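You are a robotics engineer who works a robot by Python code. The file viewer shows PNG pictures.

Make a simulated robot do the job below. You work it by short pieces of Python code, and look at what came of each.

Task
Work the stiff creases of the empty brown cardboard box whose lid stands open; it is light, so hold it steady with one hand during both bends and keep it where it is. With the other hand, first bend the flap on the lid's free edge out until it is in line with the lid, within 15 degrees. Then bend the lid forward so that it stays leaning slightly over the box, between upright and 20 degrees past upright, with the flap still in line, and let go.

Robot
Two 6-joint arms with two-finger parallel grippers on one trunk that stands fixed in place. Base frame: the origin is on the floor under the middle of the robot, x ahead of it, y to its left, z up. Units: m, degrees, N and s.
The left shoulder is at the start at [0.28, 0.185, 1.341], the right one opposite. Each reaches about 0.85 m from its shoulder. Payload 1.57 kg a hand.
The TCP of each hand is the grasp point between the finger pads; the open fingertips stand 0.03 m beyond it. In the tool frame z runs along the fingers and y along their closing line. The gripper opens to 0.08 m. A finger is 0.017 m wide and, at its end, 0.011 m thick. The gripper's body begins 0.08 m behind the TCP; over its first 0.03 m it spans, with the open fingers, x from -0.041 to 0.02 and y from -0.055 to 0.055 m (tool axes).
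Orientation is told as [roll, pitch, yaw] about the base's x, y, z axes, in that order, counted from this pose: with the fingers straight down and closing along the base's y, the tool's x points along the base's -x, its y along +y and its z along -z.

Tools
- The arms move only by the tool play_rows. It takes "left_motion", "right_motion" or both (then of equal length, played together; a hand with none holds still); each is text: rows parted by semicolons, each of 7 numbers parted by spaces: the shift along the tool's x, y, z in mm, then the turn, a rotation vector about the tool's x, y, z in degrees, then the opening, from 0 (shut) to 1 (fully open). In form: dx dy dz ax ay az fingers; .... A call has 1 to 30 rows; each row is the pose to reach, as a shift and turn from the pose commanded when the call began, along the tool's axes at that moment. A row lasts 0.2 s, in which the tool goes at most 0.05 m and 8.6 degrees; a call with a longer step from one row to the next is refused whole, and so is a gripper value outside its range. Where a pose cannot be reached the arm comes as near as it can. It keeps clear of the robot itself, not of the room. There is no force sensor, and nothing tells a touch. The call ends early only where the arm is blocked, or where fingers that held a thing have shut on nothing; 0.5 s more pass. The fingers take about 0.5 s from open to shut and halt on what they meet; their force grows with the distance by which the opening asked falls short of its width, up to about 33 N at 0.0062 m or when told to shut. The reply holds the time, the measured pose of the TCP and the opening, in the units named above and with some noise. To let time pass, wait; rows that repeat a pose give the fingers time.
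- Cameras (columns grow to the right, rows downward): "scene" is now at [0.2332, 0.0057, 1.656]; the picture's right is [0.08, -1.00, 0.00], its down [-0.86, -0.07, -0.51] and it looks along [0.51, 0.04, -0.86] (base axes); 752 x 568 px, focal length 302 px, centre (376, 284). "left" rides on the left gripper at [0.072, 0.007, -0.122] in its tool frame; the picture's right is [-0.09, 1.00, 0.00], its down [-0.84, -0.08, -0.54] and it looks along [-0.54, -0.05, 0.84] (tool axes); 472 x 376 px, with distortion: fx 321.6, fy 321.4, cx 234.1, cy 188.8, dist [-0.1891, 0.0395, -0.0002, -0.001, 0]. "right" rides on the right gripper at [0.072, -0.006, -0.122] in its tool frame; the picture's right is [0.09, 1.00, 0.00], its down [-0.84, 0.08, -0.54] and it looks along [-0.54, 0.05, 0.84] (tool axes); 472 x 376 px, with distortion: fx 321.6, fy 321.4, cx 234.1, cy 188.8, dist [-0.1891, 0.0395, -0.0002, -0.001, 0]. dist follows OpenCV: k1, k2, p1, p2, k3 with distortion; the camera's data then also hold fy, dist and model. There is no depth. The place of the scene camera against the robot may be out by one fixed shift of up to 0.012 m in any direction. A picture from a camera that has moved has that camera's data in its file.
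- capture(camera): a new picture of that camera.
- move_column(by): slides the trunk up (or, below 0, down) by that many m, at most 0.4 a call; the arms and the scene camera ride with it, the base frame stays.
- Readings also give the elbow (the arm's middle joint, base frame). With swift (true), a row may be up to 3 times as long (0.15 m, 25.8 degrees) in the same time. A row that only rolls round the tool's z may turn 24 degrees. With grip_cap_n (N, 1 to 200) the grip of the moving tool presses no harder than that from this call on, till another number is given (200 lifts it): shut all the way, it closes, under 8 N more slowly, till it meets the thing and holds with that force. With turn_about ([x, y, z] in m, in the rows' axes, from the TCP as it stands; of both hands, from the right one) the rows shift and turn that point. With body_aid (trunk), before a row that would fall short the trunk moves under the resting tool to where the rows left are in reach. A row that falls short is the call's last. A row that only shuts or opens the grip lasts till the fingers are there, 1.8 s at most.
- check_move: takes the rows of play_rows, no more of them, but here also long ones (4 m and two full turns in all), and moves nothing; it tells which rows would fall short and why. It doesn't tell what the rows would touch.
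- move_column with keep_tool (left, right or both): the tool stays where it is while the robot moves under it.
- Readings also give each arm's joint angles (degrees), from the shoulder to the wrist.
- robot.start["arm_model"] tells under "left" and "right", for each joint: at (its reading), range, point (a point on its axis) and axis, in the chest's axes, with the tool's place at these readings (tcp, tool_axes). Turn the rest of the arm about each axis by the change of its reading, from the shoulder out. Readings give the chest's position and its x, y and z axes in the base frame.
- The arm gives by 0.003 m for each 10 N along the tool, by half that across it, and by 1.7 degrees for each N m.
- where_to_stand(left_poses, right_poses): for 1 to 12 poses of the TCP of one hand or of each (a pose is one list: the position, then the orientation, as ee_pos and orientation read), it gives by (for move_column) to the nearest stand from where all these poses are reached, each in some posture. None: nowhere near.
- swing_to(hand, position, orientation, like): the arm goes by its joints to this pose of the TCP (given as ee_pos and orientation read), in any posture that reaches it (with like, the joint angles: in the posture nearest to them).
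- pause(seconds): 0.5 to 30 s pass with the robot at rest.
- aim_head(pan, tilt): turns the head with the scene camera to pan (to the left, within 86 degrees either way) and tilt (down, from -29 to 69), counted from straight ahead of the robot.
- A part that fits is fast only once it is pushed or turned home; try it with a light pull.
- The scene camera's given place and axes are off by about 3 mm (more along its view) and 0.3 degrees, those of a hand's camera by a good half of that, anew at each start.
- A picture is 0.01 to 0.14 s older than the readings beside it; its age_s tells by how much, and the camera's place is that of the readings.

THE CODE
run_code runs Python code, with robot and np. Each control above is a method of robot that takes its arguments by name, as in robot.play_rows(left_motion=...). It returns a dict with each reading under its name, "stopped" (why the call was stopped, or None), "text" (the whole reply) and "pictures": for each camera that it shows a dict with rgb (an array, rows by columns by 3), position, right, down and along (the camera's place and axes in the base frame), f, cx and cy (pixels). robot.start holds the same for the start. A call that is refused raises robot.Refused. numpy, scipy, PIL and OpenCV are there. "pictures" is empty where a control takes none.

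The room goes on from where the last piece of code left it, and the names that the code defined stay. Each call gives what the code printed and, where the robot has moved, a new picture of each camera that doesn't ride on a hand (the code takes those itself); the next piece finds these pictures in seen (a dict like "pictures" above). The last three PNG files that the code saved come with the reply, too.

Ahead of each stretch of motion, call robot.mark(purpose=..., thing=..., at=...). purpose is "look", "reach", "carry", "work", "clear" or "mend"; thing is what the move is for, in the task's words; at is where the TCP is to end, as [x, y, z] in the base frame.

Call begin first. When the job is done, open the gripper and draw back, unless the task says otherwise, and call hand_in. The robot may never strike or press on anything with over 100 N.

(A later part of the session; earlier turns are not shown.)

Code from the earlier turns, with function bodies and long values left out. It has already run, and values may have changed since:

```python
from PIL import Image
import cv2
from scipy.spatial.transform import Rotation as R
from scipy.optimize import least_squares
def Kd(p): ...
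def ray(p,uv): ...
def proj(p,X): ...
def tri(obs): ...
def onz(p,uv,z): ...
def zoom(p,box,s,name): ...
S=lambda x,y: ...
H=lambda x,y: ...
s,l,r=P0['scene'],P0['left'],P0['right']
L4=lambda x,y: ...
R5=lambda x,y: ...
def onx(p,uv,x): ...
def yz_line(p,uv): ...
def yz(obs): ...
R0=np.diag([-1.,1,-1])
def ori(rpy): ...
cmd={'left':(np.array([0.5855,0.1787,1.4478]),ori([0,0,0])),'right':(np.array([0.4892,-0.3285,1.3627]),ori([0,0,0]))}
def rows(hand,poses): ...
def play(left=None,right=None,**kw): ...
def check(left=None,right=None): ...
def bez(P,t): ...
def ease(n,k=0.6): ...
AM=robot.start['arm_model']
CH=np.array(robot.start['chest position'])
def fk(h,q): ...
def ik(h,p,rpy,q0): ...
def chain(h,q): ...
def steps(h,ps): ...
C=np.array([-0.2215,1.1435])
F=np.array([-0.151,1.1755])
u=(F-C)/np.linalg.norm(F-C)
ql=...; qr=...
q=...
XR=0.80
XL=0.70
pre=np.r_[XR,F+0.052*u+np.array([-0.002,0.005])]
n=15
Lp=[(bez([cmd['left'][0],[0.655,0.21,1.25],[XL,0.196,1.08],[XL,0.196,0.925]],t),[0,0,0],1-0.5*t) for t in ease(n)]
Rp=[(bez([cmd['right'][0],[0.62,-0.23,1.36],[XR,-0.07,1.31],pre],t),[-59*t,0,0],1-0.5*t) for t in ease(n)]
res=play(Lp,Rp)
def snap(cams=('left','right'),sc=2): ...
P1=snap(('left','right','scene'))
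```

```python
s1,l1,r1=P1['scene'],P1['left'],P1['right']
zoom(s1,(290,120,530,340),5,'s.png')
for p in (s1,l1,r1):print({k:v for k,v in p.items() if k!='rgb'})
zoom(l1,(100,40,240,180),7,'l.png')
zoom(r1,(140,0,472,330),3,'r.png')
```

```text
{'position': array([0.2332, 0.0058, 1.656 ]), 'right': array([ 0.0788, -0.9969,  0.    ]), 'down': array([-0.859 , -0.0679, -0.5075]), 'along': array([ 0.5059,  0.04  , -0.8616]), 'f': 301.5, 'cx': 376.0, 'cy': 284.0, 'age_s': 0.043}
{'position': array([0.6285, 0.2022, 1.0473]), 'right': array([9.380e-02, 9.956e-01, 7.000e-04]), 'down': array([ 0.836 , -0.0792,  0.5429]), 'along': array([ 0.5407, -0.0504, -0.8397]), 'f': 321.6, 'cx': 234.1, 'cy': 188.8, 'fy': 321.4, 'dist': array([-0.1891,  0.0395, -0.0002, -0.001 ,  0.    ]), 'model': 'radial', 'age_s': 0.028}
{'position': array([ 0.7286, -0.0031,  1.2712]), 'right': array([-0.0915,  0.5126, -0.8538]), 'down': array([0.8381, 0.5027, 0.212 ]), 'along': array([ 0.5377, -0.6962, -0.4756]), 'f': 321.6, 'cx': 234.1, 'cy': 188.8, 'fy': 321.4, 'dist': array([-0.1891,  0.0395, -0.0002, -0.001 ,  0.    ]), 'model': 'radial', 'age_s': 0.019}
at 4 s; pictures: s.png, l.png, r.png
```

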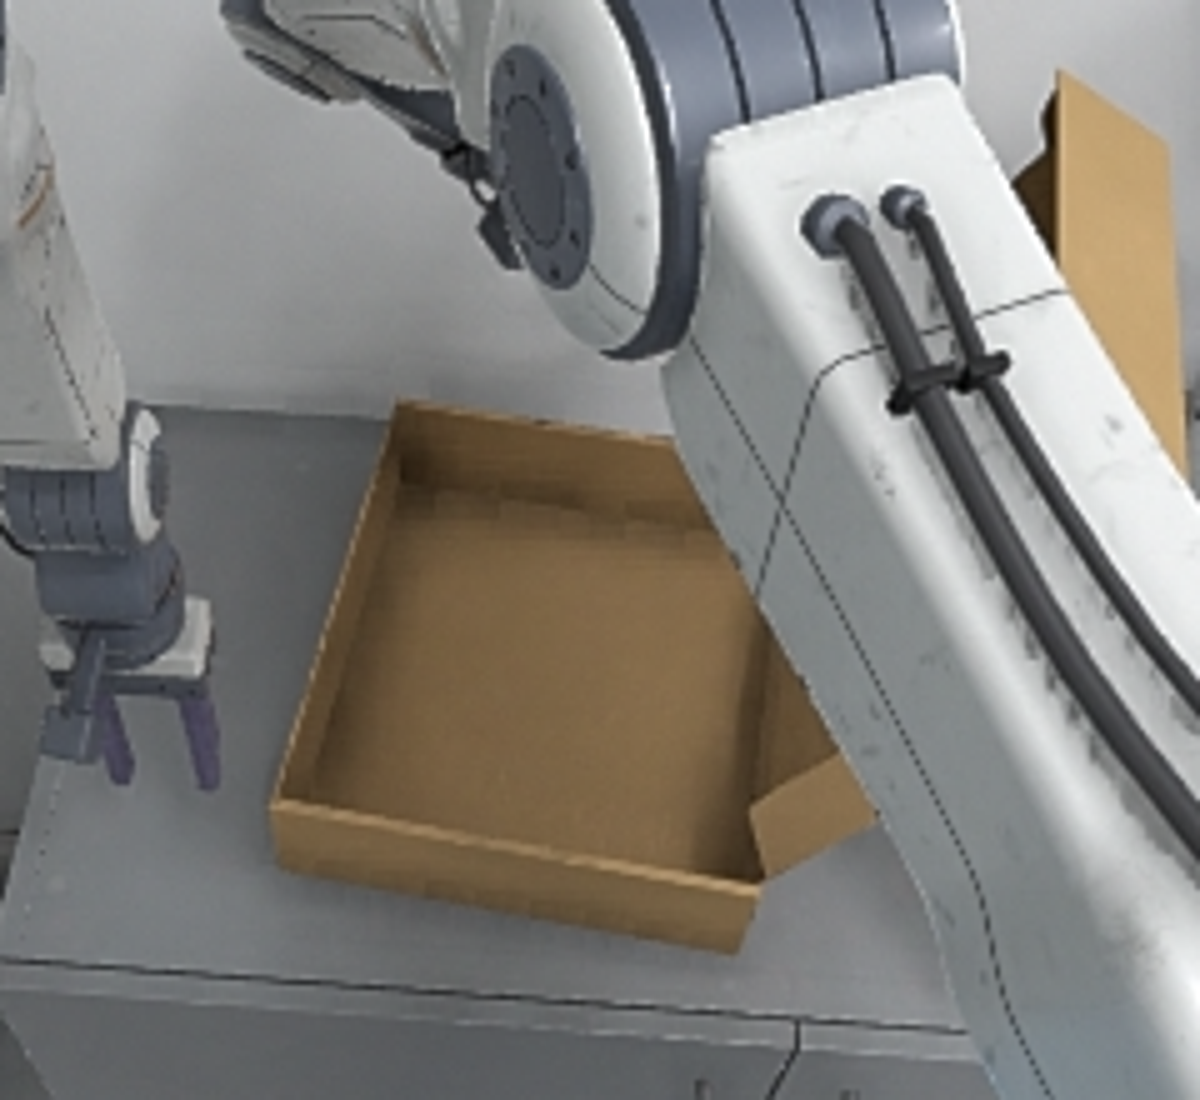

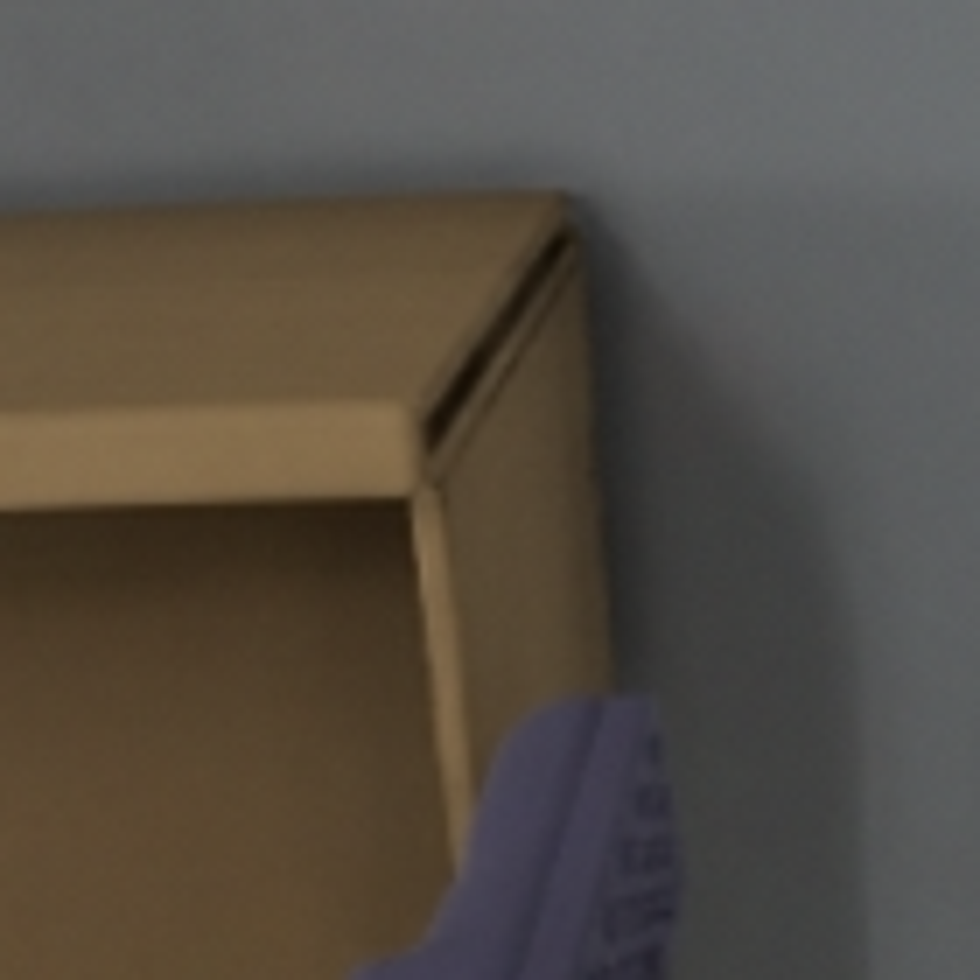

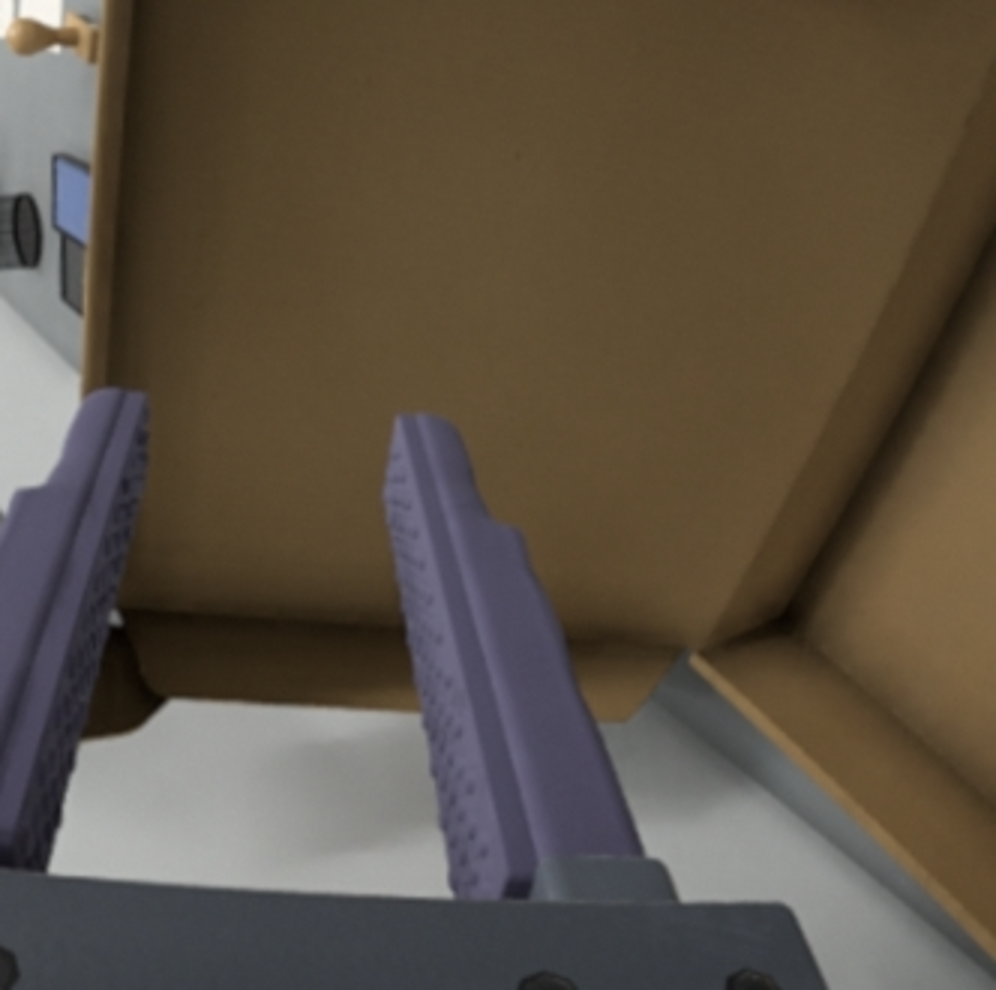

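```python
L7=lambda x,y:(100+x/7-.5,40+y/7-.5)
R3=lambda x,y:(140+x/3-.5,y/3-.5)
print('NL',tri([(s1,S(271,806)),(l1,L7(424,403))]))
print('NLb',tri([(s1,S(279,868)),(l1,L7(566,192))]))
for n,a,b in [('NL',S(158,902),S(271,806)),('FL',S(240,457),S(396,400)),('NR',S(662,935),S(759,895))]:
    print(n,onz(s,a,0.872).round(4),onz(s1,b,0.872).round(4))
for n,a,b,z in [('free far',S(846,77),S(1059,68),1.1755),('crease far',S(963,141),S(1170,147),1.1435)]:
    print(n,onz(s,a,z).round(4),onz(s1,b,z).round(4))
# box frame: origin at hinge middle, X along hinge, Y to the front wall
def bp(name,g,pose,lid=None,flap=None):
    W,D,Ht,z0,Ll,Lf=g;x,y,yaw,al,af=pose
    if lid is not None: al=lid
    if flap is not None: af=flap
    sx={'N':-1,'F':1}[name[0]]*W/2;k=name[1:]
    a=np.radians(al);b=np.radians(al+af)
    c=np.array([Ll*np.sin(a),z0+Ht+Ll*np.cos(a)])
    yz={'L':[D,z0+Ht],'R':[0,z0+Ht],'Lb':[D,z0],'Rb':[0,z0],'C':c,'E':c+Lf*np.array([np.sin(b),np.cos(b)])}[k]
    return R.from_euler('z',yaw,degrees=True).apply([sx,yz[0],yz[1]])+[x,y,0]
O0=[('NL',s,S(157,902)),('FL',s,S(240,457)),('NR',s,S(663,935)),('NLb',s,S(172,955)),('NRb',s,S(645,993)),('NC',s,S(1045,664)),('FC',s,S(963,141)),('NE',s,S(897,609)),('FE',s,S(846,77)),
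('NL',l,L4(981,95)),('FL',l,L4(1022,654)),('NR',l,L4(442,160)),('NLb',l,L4(975,73)),('NRb',l,L4(482,134)),('NE',l,L4(35,388)),
('NL',r,R5(990,237)),('FL',r,R5(724,812)),('NR',r,R5(394,160)),('NRb',r,R5(348,100)),('NLb',r,R5(912,176)),('NC',r,R5(243,496))]
O1=[('NL',s1,S(271,806)),('FL',s1,S(396,400)),('NR',s1,S(759,895)),('NLb',s1,S(279,868)),('NRb',s1,S(738,954)),('FE',s1,S(1059,68)),('FC',s1,S(1170,147)),
('NL',l1,L7(424,403)),('NLb',l1,L7(566,192)),('FR',r1,R3(690,662))]
def shifted(p,d):
    q=dict(p);q['position']=p['position']+d;return q
def f(v):
    g=v[:6];o=[]
    for O,po in((O0,v[6:11]),(O1,v[11:16])):
        for n,p,uv in O:
            pp=shifted(p,v[16:19]) if 'dist' not in p else p
            o+=list(proj(pp,bp(n,g,po))[0]-uv)
    return np.r_[o,v[16:19]/0.008]
sol=least_squares(f,[.348,.294,.077,.795,.298,.077,.802,-.097,0,-24.7,90,.84,-.17,-6,-24.7,90,0,0,0],x_scale='jac')
print(sol.x.round(4));print(sol.fun.round(1))
G=sol.x[:6];B0=sol.x[6:11];B1=sol.x[11:16];DS=sol.x[16:]
for B in(B0,B1):print('centre',((bp('NL',G,B)+bp('FR',G,B))/2).round(4))
for a,b in zip(Lp,Rp):print(a[0].round(3),b[0].round(3))
```

```text
NL (array([0.68780489, 0.14747059, 0.86852288]), [array([-2.5,  3.1]), array([-9.4, 18.4])])
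NLb (array([0.68262331, 0.14913819, 0.80321023]), [array([-2.8,  2.4]), array([-9.5, 12.5])])
NL [0.6271 0.1979 0.872 ] [0.6974 0.1409 0.872 ]
FL [0.9807 0.2005 0.872 ] [1.0449 0.0964 0.872 ]
NR [ 0.6287 -0.0963  0.872 ] [ 0.6594 -0.1527  0.872 ]
free far [ 0.9825 -0.1518  1.1755] [ 0.9992 -0.2633  1.1755]
crease far [ 0.9805 -0.2217  1.1435] [ 0.9842 -0.3314  1.1435]
[ 3.66600e-01  3.07000e-01  7.93000e-02  7.85900e-01  3.03400e-01
  7.76000e-02  8.10000e-01 -1.02600e-01  4.20000e-03 -2.34452e+01
  9.09705e+01  8.22800e-01 -1.74500e-01 -7.21640e+00 -2.66427e+01
  8.53569e+01 -1.62000e-02  3.50000e-03  1.14000e-02]
[ 1.1 -1.9  1.6 -2.3  2.3 -1.4  1.9 -1.1  2.5 -1.8  0.1 -1.  -0.4 -2.9
 -0.3 -0.8 -0.6 -1.4  3.5 -1.7  3.5  2.5 -1.3 -0.8  3.6 -1.6 -0.2 -1.4
 -0.7 -3.   1.9  0.5 -0.4  2.8 -1.1 -1.4 -1.6 -1.8 -0.2 -0.5 -1.2 -0.2
 -2.3  3.3 -1.5  0.7 -0.4  3.5 -1.6  3.1 -0.7  3.   0.6  0.7 -2.3  1.5
 -1.8  2.2 -1.6  3.   7.8 -0.7 -2.   0.4  1.4]
centre [0.81   0.0509 0.8653]
centre [ 0.8421 -0.0222  0.8653]
[0.593 0.182 1.428] [ 0.503 -0.318  1.362]
[0.602 0.186 1.399] [ 0.522 -0.303  1.361]
[0.614 0.189 1.365] [ 0.547 -0.283  1.359]
[0.626 0.193 1.326] [ 0.577 -0.26   1.355]
[0.639 0.196 1.283] [ 0.609 -0.234  1.348]
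[0.652 0.198 1.238] [ 0.643 -0.207  1.34 ]
[0.663 0.199 1.193] [ 0.677 -0.18   1.328]
[0.674 0.199 1.148] [ 0.709 -0.155  1.315]
[0.682 0.199 1.104] [ 0.737 -0.134  1.299]
[0.689 0.198 1.063] [ 0.76  -0.118  1.281]
[0.694 0.197 1.026] [ 0.778 -0.107  1.263]
[0.697 0.197 0.992] [ 0.79  -0.102  1.245]
[0.699 0.196 0.964] [ 0.796 -0.101  1.228]
[0.7   0.196 0.941] [ 0.799 -0.103  1.213]
[0.7   0.196 0.925] [ 0.8   -0.106  1.202]
at 4 s; pictures: none, as the robot has not moved
```

```python
P2=snap(('left','right','scene'))
s2,l2,r2=P2['scene'],P2['left'],P2['right']
zoom(s2,(290,120,530,340),5,'s.png')
print(onz(l1,L7(424,403),0.872),onz(l1,L7(566,192),0.795))
print(robot.capture(camera='scene')['text'])
```

```text
[0.67654942 0.15618133 0.872     ] [0.67566102 0.15637549 0.795     ]
taken
at 4 s; pictures: l.png, r.png, s.png
```

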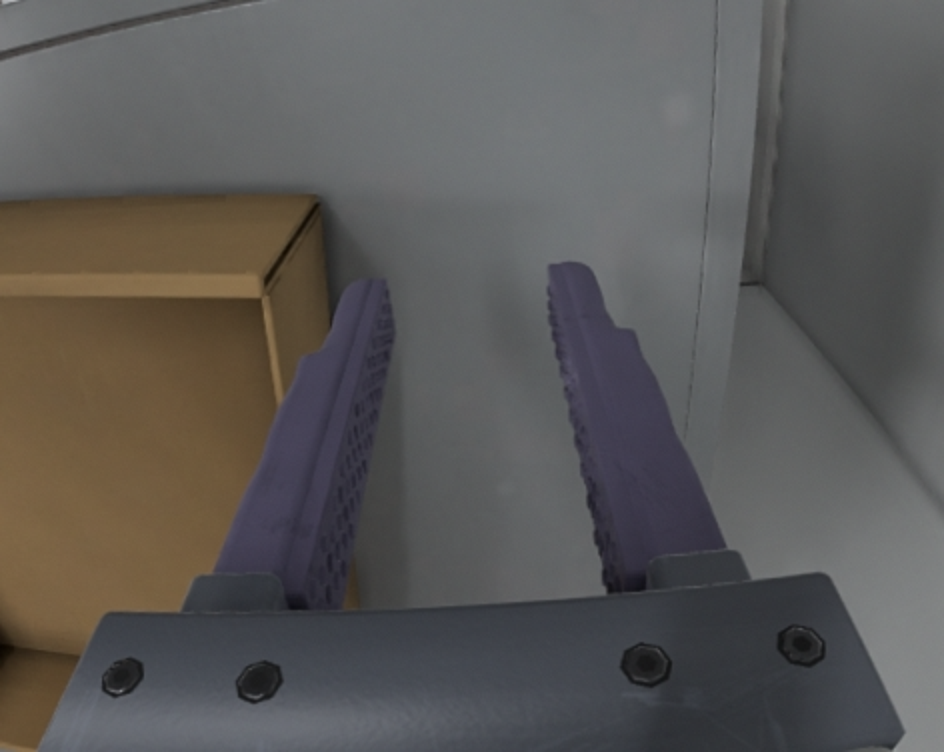

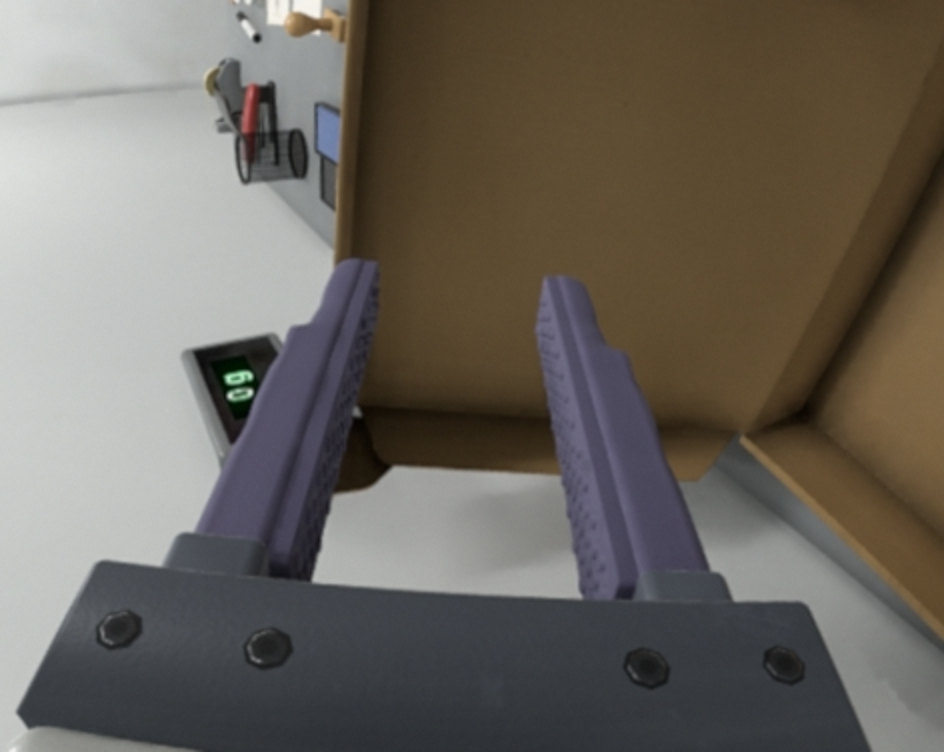

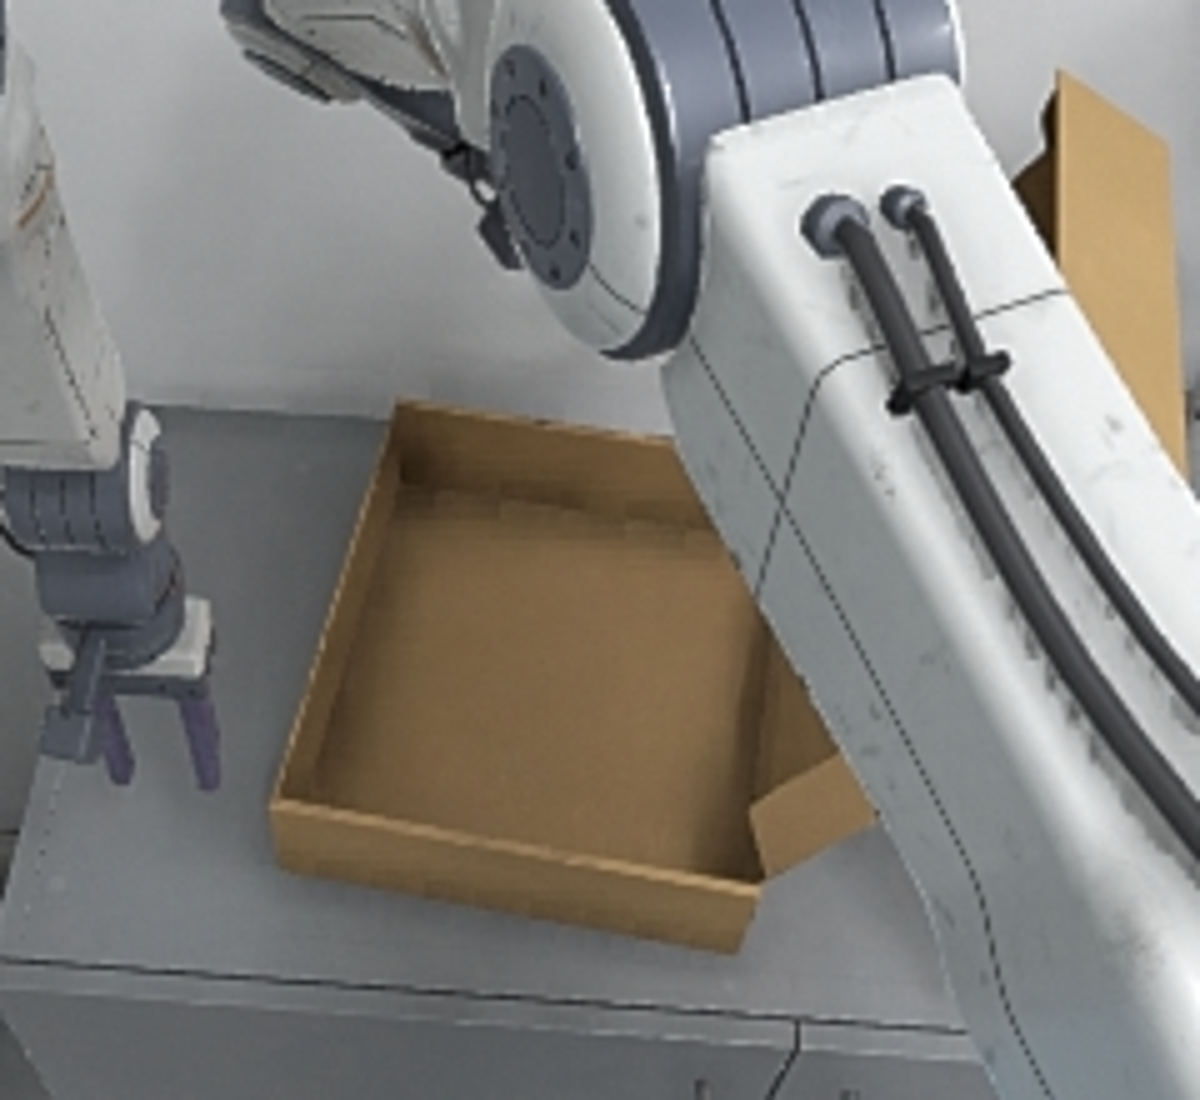

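```python
zoom(l2,(80,80,200,200),8,'l.png')
a=np.clip((r2['rgb']/255.)**0.7*255*1.2,0,255).astype('uint8')
Image.fromarray(a).crop((150,0,260,270)).resize((440,1080),Image.BICUBIC).save('r.png')
Image.fromarray(a).crop((320,30,472,330)).resize((608,1200),Image.BICUBIC).save('r2.png')
```

```text
at 4 s; pictures: l.png, r.png, r2.png
```

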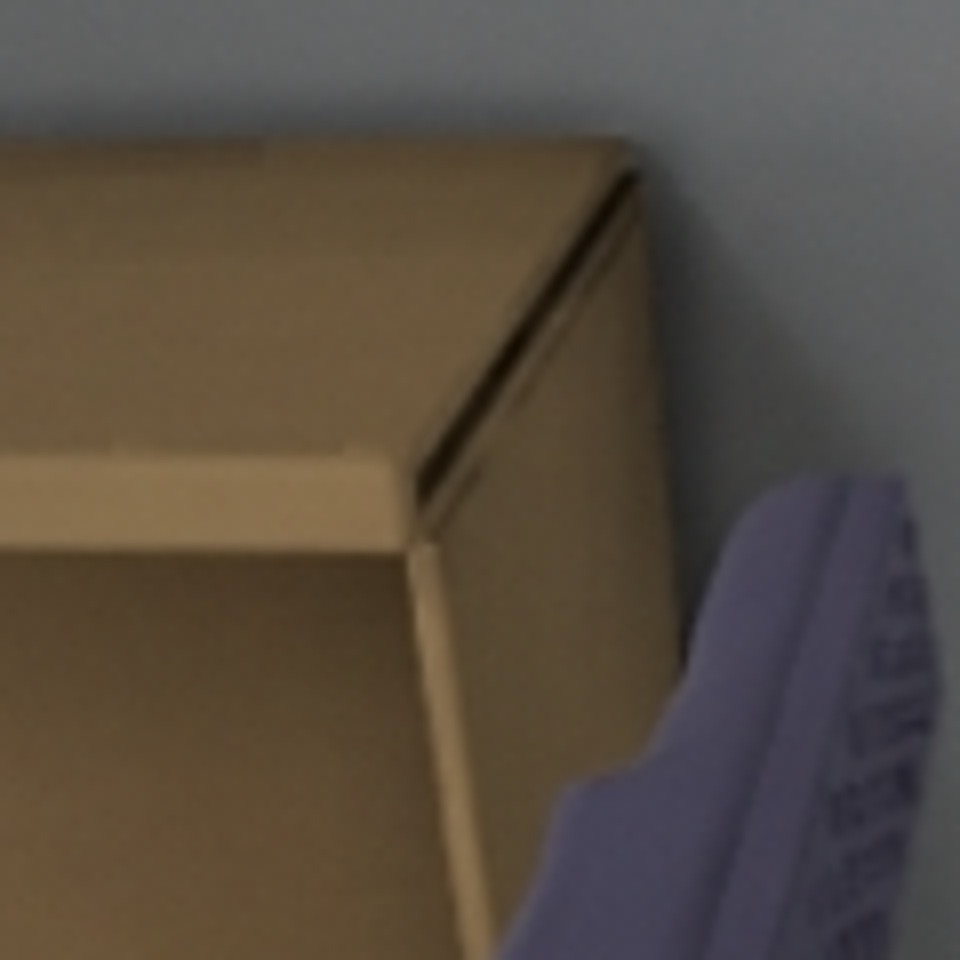

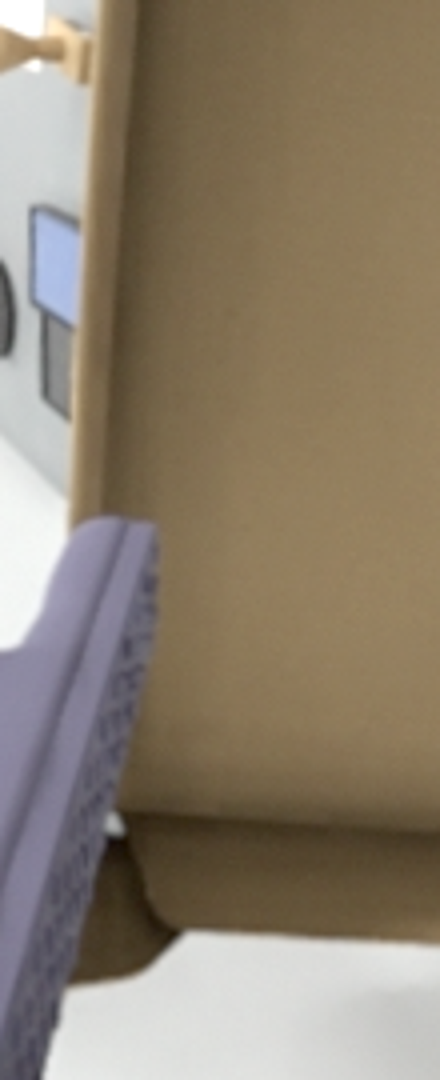

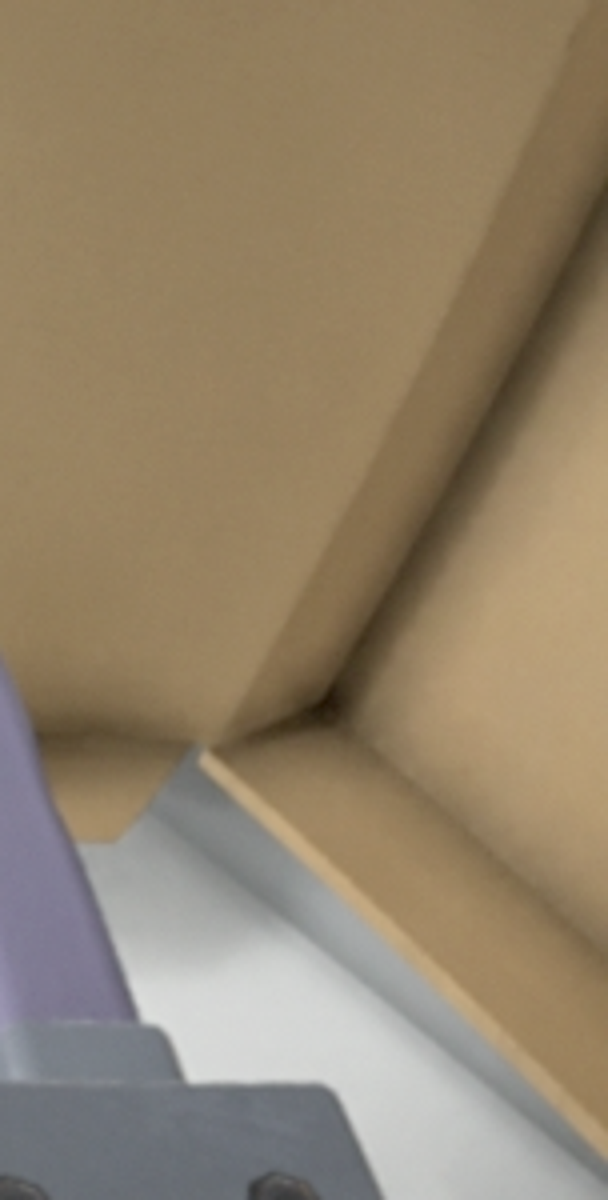

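```python
Z=lambda x0,y0,k:(lambda x,y:(x0+x/k-.5,y0+y/k-.5))
L8=Z(80,80,8);Ra=Z(150,0,4);Rb=Z(320,30,4)
O1=[('NL',s2,S(271,806)),('FL',s2,S(396,400)),('NR',s2,S(759,895)),('NLb',s2,S(279,868)),('NRb',s2,S(738,954)),('FE',s2,S(1059,68)),('FC',s2,S(1170,147)),
('NL',l2,L8(421,458)),('NLb',l2,L8(636,141)),('FR',r2,Rb(198,767))]
E1=[(('NE','FE'),r2,Ra(96,10)),(('NE','FE'),r2,Ra(70,500)),(('NC','FC'),r2,Ra(126,10)),(('NC','FC'),r2,Ra(92,500)),
(('NR','FR'),r2,Rb(510,180)),(('NL','FL'),l2,L8(493,930)),(('FR','FL'),r2,Rb(600,1160))]
def ledge(p,A,B,uv):
    o,v=ray(p,uv);n=np.cross(A-o,B-o);n/=np.linalg.norm(n);return v@n*p['f']
def adj(p,d,w):
    q=dict(p);M=np.array([p['right'],p['down'],p['along']]).T
    q['position']=p['position']+M@d;M=M@R.from_rotvec(w).as_matrix()
    q['right'],q['down'],q['along']=M.T;return q
def which(p): return 0 if 'dist' not in p else (1 if any(p is x for x in (l,l1,l2)) else 2)
def f(v):
    g=v[:6];o=[];cal=v[16:].reshape(3,6)
    A=lambda p:adj(p,cal[which(p),:3],cal[which(p),3:])
    for O,po in((O0,v[6:11]),(O1,v[11:16])):
        for n,p,uv in O: o+=list(proj(A(p),bp(n,g,po))[0]-uv)
    for (a,b),p,uv in E1:o.append(ledge(A(p),bp(a,g,v[11:16]),bp(b,g,v[11:16]),uv))
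    sig=np.array([[.007]*3+[.005]*3,[.002]*3+[.003]*3,[.002]*3+[.003]*3])
    return np.r_[np.array(o)/0.5,(cal/sig).ravel(),(v[9]-v[14])/0.5,(v[10]-v[15])/0.5]
sol=least_squares(f,[.348,.294,.077,.795,.298,.077,.802,-.097,0,-24.7,90,.84,-.17,-6,-24.7,90]+[0]*18,x_scale='jac',diff_step=None)
np.set_printoptions(suppress=True)
print(sol.x.round(4));print(sol.fun.round(1))
G=sol.x[:6];B0=sol.x[6:11];B1=sol.x[11:16];CAL=dict(zip(('scene','left','right'),sol.x[16:].reshape(3,6)))
print(np.sqrt(np.diag(np.linalg.inv(sol.jac.T@sol.jac)))[:16].round(4))
for B in(B0,B1):print('centre',((bp('NL',G,B)+bp('FR',G,B))/2).round(4))
for n in ['NL','FL','NR','FR','NC','FC','NE','FE']:print(n,bp(n,G,B1).round(4))
```

```text
[  0.3495   0.2925   0.0752   0.8038   0.2955   0.0768   0.8022  -0.0946
   0.2011 -24.324   89.9377   0.8316  -0.1734  -7.1795 -26.3321  89.763
  -0.002    0.0022   0.0063   0.0048   0.0025  -0.0069   0.0019  -0.0006
  -0.0017  -0.0009  -0.001   -0.0005   0.0049   0.0009   0.0015  -0.004
   0.0031   0.0004]
[-1.2 -0.9  0.6 -0.5 -0.2  0.9  0.2  0.6  0.3 -0.4  0.8  1.7 -0.2 -0.6
 -0.  -0.3 -0.7 -0.2 -0.6 -0.5  1.4  0.2 -0.9  1.3  0.5 -0.3  0.5  0.3
 -1.2 -1.4  0.7  1.3 -0.6  0.3  1.9 -0.4  1.2 -0.9 -2.2 -0.1 -0.8  1.6
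  0.3  0.1  1.3 -0.8  0.7  0.8  1.1 -0.3 -0.2 -0.1 -0.5  0.1 -1.8 -0.6
  0.8 -0.6 -0.3  1.2  0.6 -0.2  0.7 -0.7  0.2  0.1 -1.4 -0.2  1.4 -0.3
  0.3  0.9  1.   0.5 -1.4  1.  -0.3 -0.8 -0.3 -0.3 -0.2  2.5  0.5  0.8
 -1.3  1.   0.1  4.   0.3]
[0.0012 0.001  0.0011 0.0021 0.0014 0.0011 0.0018 0.0015 0.1292 0.2099
 0.5046 0.0018 0.0016 0.15   0.3081 0.401 ]
centre [0.8017 0.0516 0.879 ]
centre [ 0.8499 -0.0283  0.879 ]
NL [0.6948 0.1386 0.879 ]
FL [1.0416 0.0949 0.879 ]
NR [ 0.6582 -0.1516  0.879 ]
FR [ 1.005  -0.1953  0.879 ]
NC [ 0.6418 -0.2817  1.1439]
FC [ 0.9886 -0.3253  1.1439]
NE [ 0.6504 -0.2135  1.1783]
FE [ 0.9972 -0.2572  1.1783]
at 4 s; pictures: none, as the robot has not moved
```

```python
def f2(v):
    o=f(v);o[-2]*=0.1;o[-1]*=0.5;return o
sol=least_squares(f2,sol.x,x_scale='jac');print(sol.x.round(4),sol.cost)
G=sol.x[:6];B0=sol.x[6:11];B1=sol.x[11:16];CAL=dict(zip(('scene','left','right'),sol.x[16:].reshape(3,6)))
def W(X,Y,Zz,B=None):
    B=B1 if B is None else B
    return R.from_euler('z',B[2],degrees=True).apply([X,Y,Zz])+[B[0],B[1],0]
def flap_pose(X,lid,fl,rad,off=0.):
    a=np.radians(lid);b=np.radians(lid+fl)
    y=G[4]*np.sin(a)+rad*np.sin(b)+off*np.cos(b);z=G[3]+G[2]+G[4]*np.cos(a)+rad*np.cos(b)-off*np.sin(b)
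    return W(X,y,z),[-(lid+fl),0,B1[2]]
XLb=-0.115;XRb=-0.045
pl=W(XLb,G[1]-0.0015,G[3]+G[2]-0.015);print(pl)
ql=ik('left',pl,[0,0,B1[2]],np.array(res['left_joint angles']));print(ql.round())
q=np.array(res['right_joint angles'])
for lid,fl,rad in [(B1[3],90,0.125),(B1[3],90,0.06),(B1[3],45,0.06),(B1[3],0,0.06),(B1[3],-30,0.06),(B1[3],-45,0.06),(0,0,0.06),(20,0,0.06),(30,0,0.06)]:
    p,rpy=flap_pose(XRb,lid,fl,rad);q=ik('right',p,rpy,q)
    print(round(lid),fl,p.round(3),q.round(),np.linalg.norm(fk('right',q)[1]-p).round(4),np.linalg.norm(chain('left',ql)[:,None]-chain('right',q)[None],axis=2).min().round(3))
```

```text
[  0.3493   0.2923   0.075    0.8047   0.2957   0.0768   0.8017  -0.096
   0.1486 -24.2035  90.1813   0.832   -0.1736  -7.0397 -27.0249  90.3837
  -0.0013   0.002    0.0059   0.0048   0.0028  -0.0056   0.0012  -0.0006
  -0.0016  -0.001   -0.002   -0.0004   0.0046   0.0011   0.0011  -0.0041
   0.0025  -0.    ] 30.893263430372862
[0.75350939 0.12911718 0.86473343]
[-7. 83.  0. 74.  0. 23. -0.]
-27 90 [ 0.785 -0.191  1.2  ] [-20.  64.  -0.  64. -53.  92.  45.] 0.0 0.183
-27 90 [ 0.777 -0.248  1.17 ] [-14.  64.  -0.  72. -56.  84.  49.] 0.0 0.218
-27 45 [ 0.773 -0.283  1.2  ] [  3.  42.  -0.  84. -22.  56.  16.] 0.0 0.367
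-27 0 [ 0.768 -0.328  1.197] [ 27.  49.  -0.  74.  27.  69. -33.] 0.0 0.367
-27 -30 [ 0.765 -0.351  1.176] [ 38.  69.  -0.  55.  46.  93. -44.] 0.0 0.367
-27 -45 [ 0.764 -0.358  1.162] [ 40.  82.   0.  39.  56. 107. -41.] 0.0 0.367
0 0 [ 0.787 -0.168  1.235] [-2. 39.  0. 80. -0. 61.  9.] 0.0 0.315
20 0 [ 0.802 -0.047  1.214] [-22.  55.   0.  57. -18.  79.  34.] 0.0 0.201
30 0 [0.809 0.008 1.188] [-29.  79.   0.  15. -24. 103.  34.] 0.0 0.136
at 4 s; pictures: none, as the robot has not moved
```

```python
n=8
pl=W(XLb,G[1]-0.002,0.860)
pr,rr=flap_pose(XRb,B1[3],90.2,0.125)
l0=cmd['left'][0];r0=cmd['right'][0]
Lp=[(bez([l0,[pl[0],pl[1],0.94],[pl[0],pl[1],0.945],[pl[0],pl[1],0.915],pl],t),[0,0,B1[2]*min(1,t*1.6)],0.5) for t in ease(n)]
Rp=[(r0+(pr-r0)*t,np.array([-59,0,0])*(1-t)+np.array(rr)*t,0.5) for t in ease(n)]
print(steps('left',Lp),steps('right',Rp))
for p in Lp:print((p[0]-pl).round(3))
robot.mark(purpose='reach',thing='cardboard box (left hand, its front wall) and the flap on the lid (right hand)',at=[float(v) for v in pl])
res=play(Lp,Rp)
P3=snap(('left','right','scene'))
```

```text
(np.float64(0.02679592896249817), np.float64(1.8039321698137543)) (np.float64(0.013850637308441275), np.float64(1.3108224467249954))
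[-0.039  0.049  0.069]
[-0.023  0.028  0.074]
[-0.01   0.013  0.075]
[-0.003  0.004  0.07 ]
[-0.001  0.001  0.056]
[-0.     0.     0.037]
[-0.     0.     0.016]
[0. 0. 0.]
left aim [0.7534 0.1286 0.86  ] [ 0.  0. -7.]
right aim [ 0.7845 -0.1907  1.1995] [-63.2   0.   -7. ]
stopped None
time_s: 5.9
left_ee_pos: [0.7538, 0.1287, 0.8607]
left_orientation: [0.3, 0.1, -6.7]
left_grip_width: 0.04
left_joint angles: [-6.9, 84.0, 0.0, 73.0, -0.5, 23.1, 0.7]
left_elbow: [0.6062, 0.145, 1.3408]
right_ee_pos: [0.784, -0.1904, 1.2019]
right_orientation: [-63.0, 0.0, -6.9]
right_grip_width: 0.042
right_joint angles: [-20.1, 64.1, 0.0, 63.6, -52.6, 92.4, 45.2]
right_elbow: [0.5718, -0.0766, 1.4532]
left joints allow a turn about the tool's z of: [170.0, -170.0]
right joints allow a turn about the tool's z of: [120.0, -210.0]
trunk travel left (down, up): [-0.936, 0.054]
chest position: [0.2801, 0.0006, 1.3413]
chest axes: [[1.0, 0.0, -0.0001], [0.0, 1.0, 0.0], [0.0001, 0.0, 1.0]]
head pan, tilt: [4.5, 59.5]
at 6 s; pictures: scene, l.png, r.png
```

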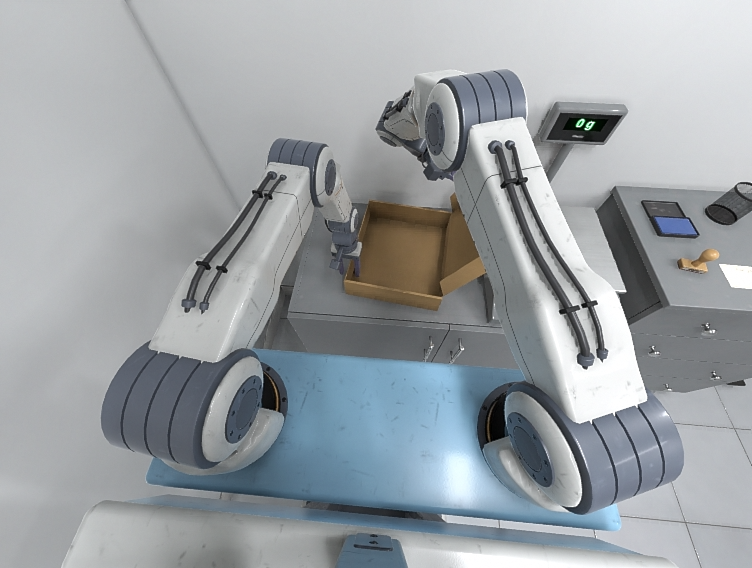

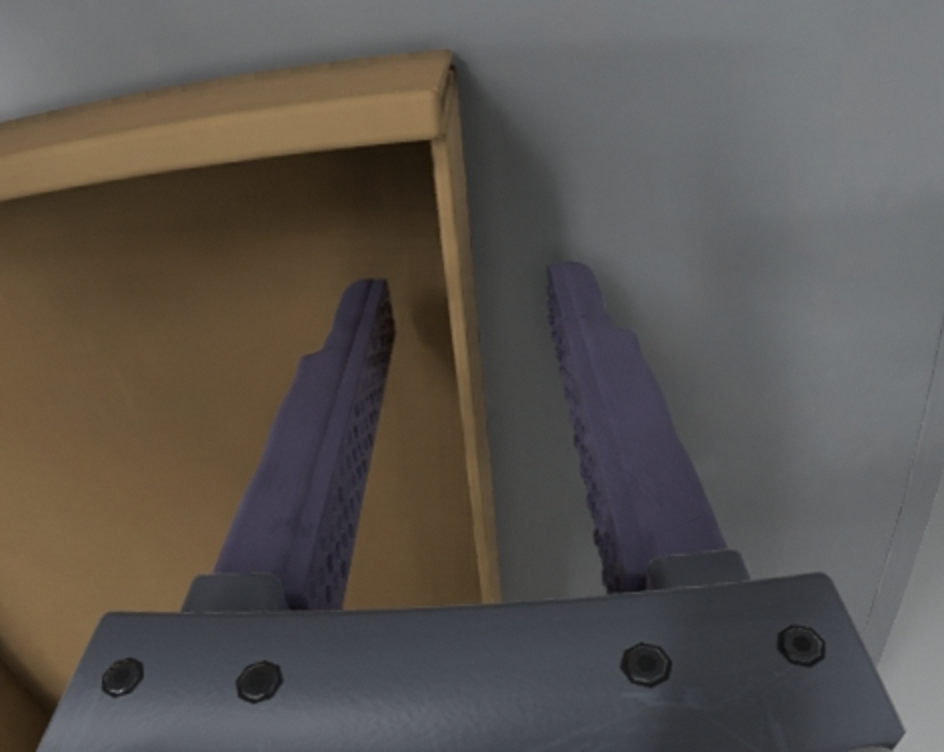

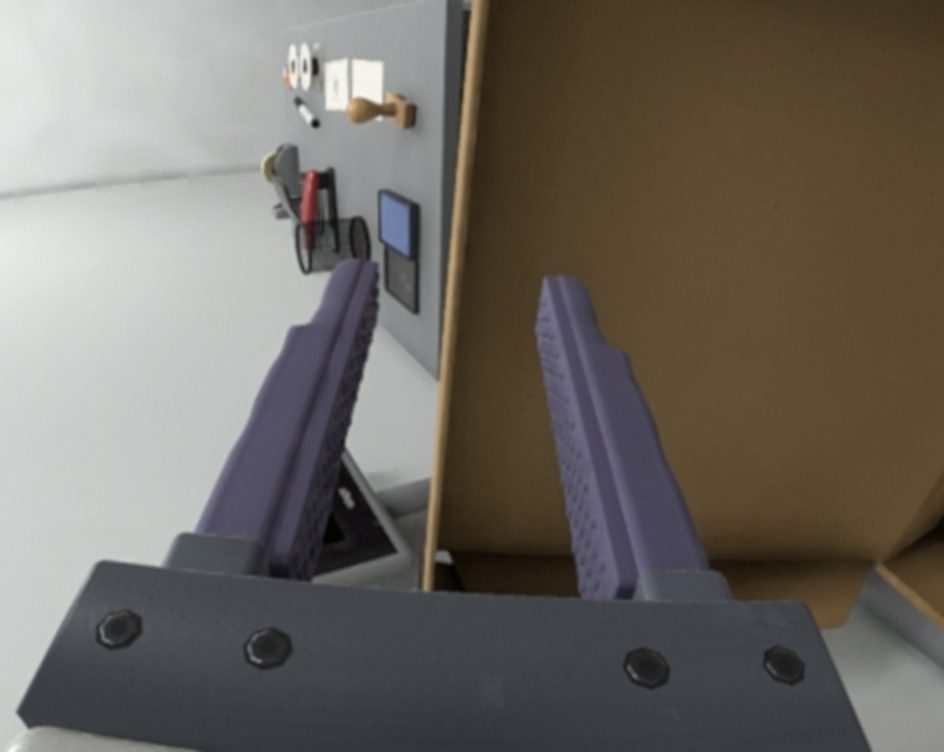

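```python
s3,l3,r3=P3['scene'],P3['left'],P3['right']
def cal(p,c): return adj(p,CAL[c][:3],CAL[c][3:])
EDGES=[('NL','FL'),('NL','NR'),('FL','FR'),('NR','FR'),('NL','NLb'),('NR','NRb'),('NLb','NRb'),('NR','NC'),('FR','FC'),('NC','FC'),('NC','NE'),('FC','FE'),('NE','FE')]
def overlay(p,c,name,B=None,lid=None,flap=None,k=3,box=None,gam=0.8):
    B=B1 if B is None else B
    a=(255*(p['rgb']/255.)**gam).astype('uint8')
    a=cv2.resize(a,None,fx=k,fy=k,interpolation=cv2.INTER_CUBIC);q=cal(p,c)
    for e in EDGES:
        X=np.linspace(bp(e[0],G,B,lid,flap),bp(e[1],G,B,lid,flap),30)
        d=X-q['position'];ok=d@q['along']>0.6*np.linalg.norm(d,axis=1)
        if ok.any():
            for uv in proj(q,X[ok]): cv2.circle(a,tuple(np.round((uv+.5)*k-.5).astype(int).tolist()),1,(255,0,0),-1)
    im=Image.fromarray(a)
    if box: im=im.crop([b*k for b in box])
    im.save(name)
overlay(l3,'left','l.png');overlay(r3,'right','r.png');overlay(s3,'scene','s.png',k=6,box=(320,170,510,330))
print(tri([(l2,L8(408,551)),(l3,H(430,141))]))
```

```text
(array([0.70383783, 0.13233705, 0.87556739]), [array([-0.7, -0.6]), array([1.3, 1.1])])
at 6 s; pictures: l.png, r.png, s.png
```

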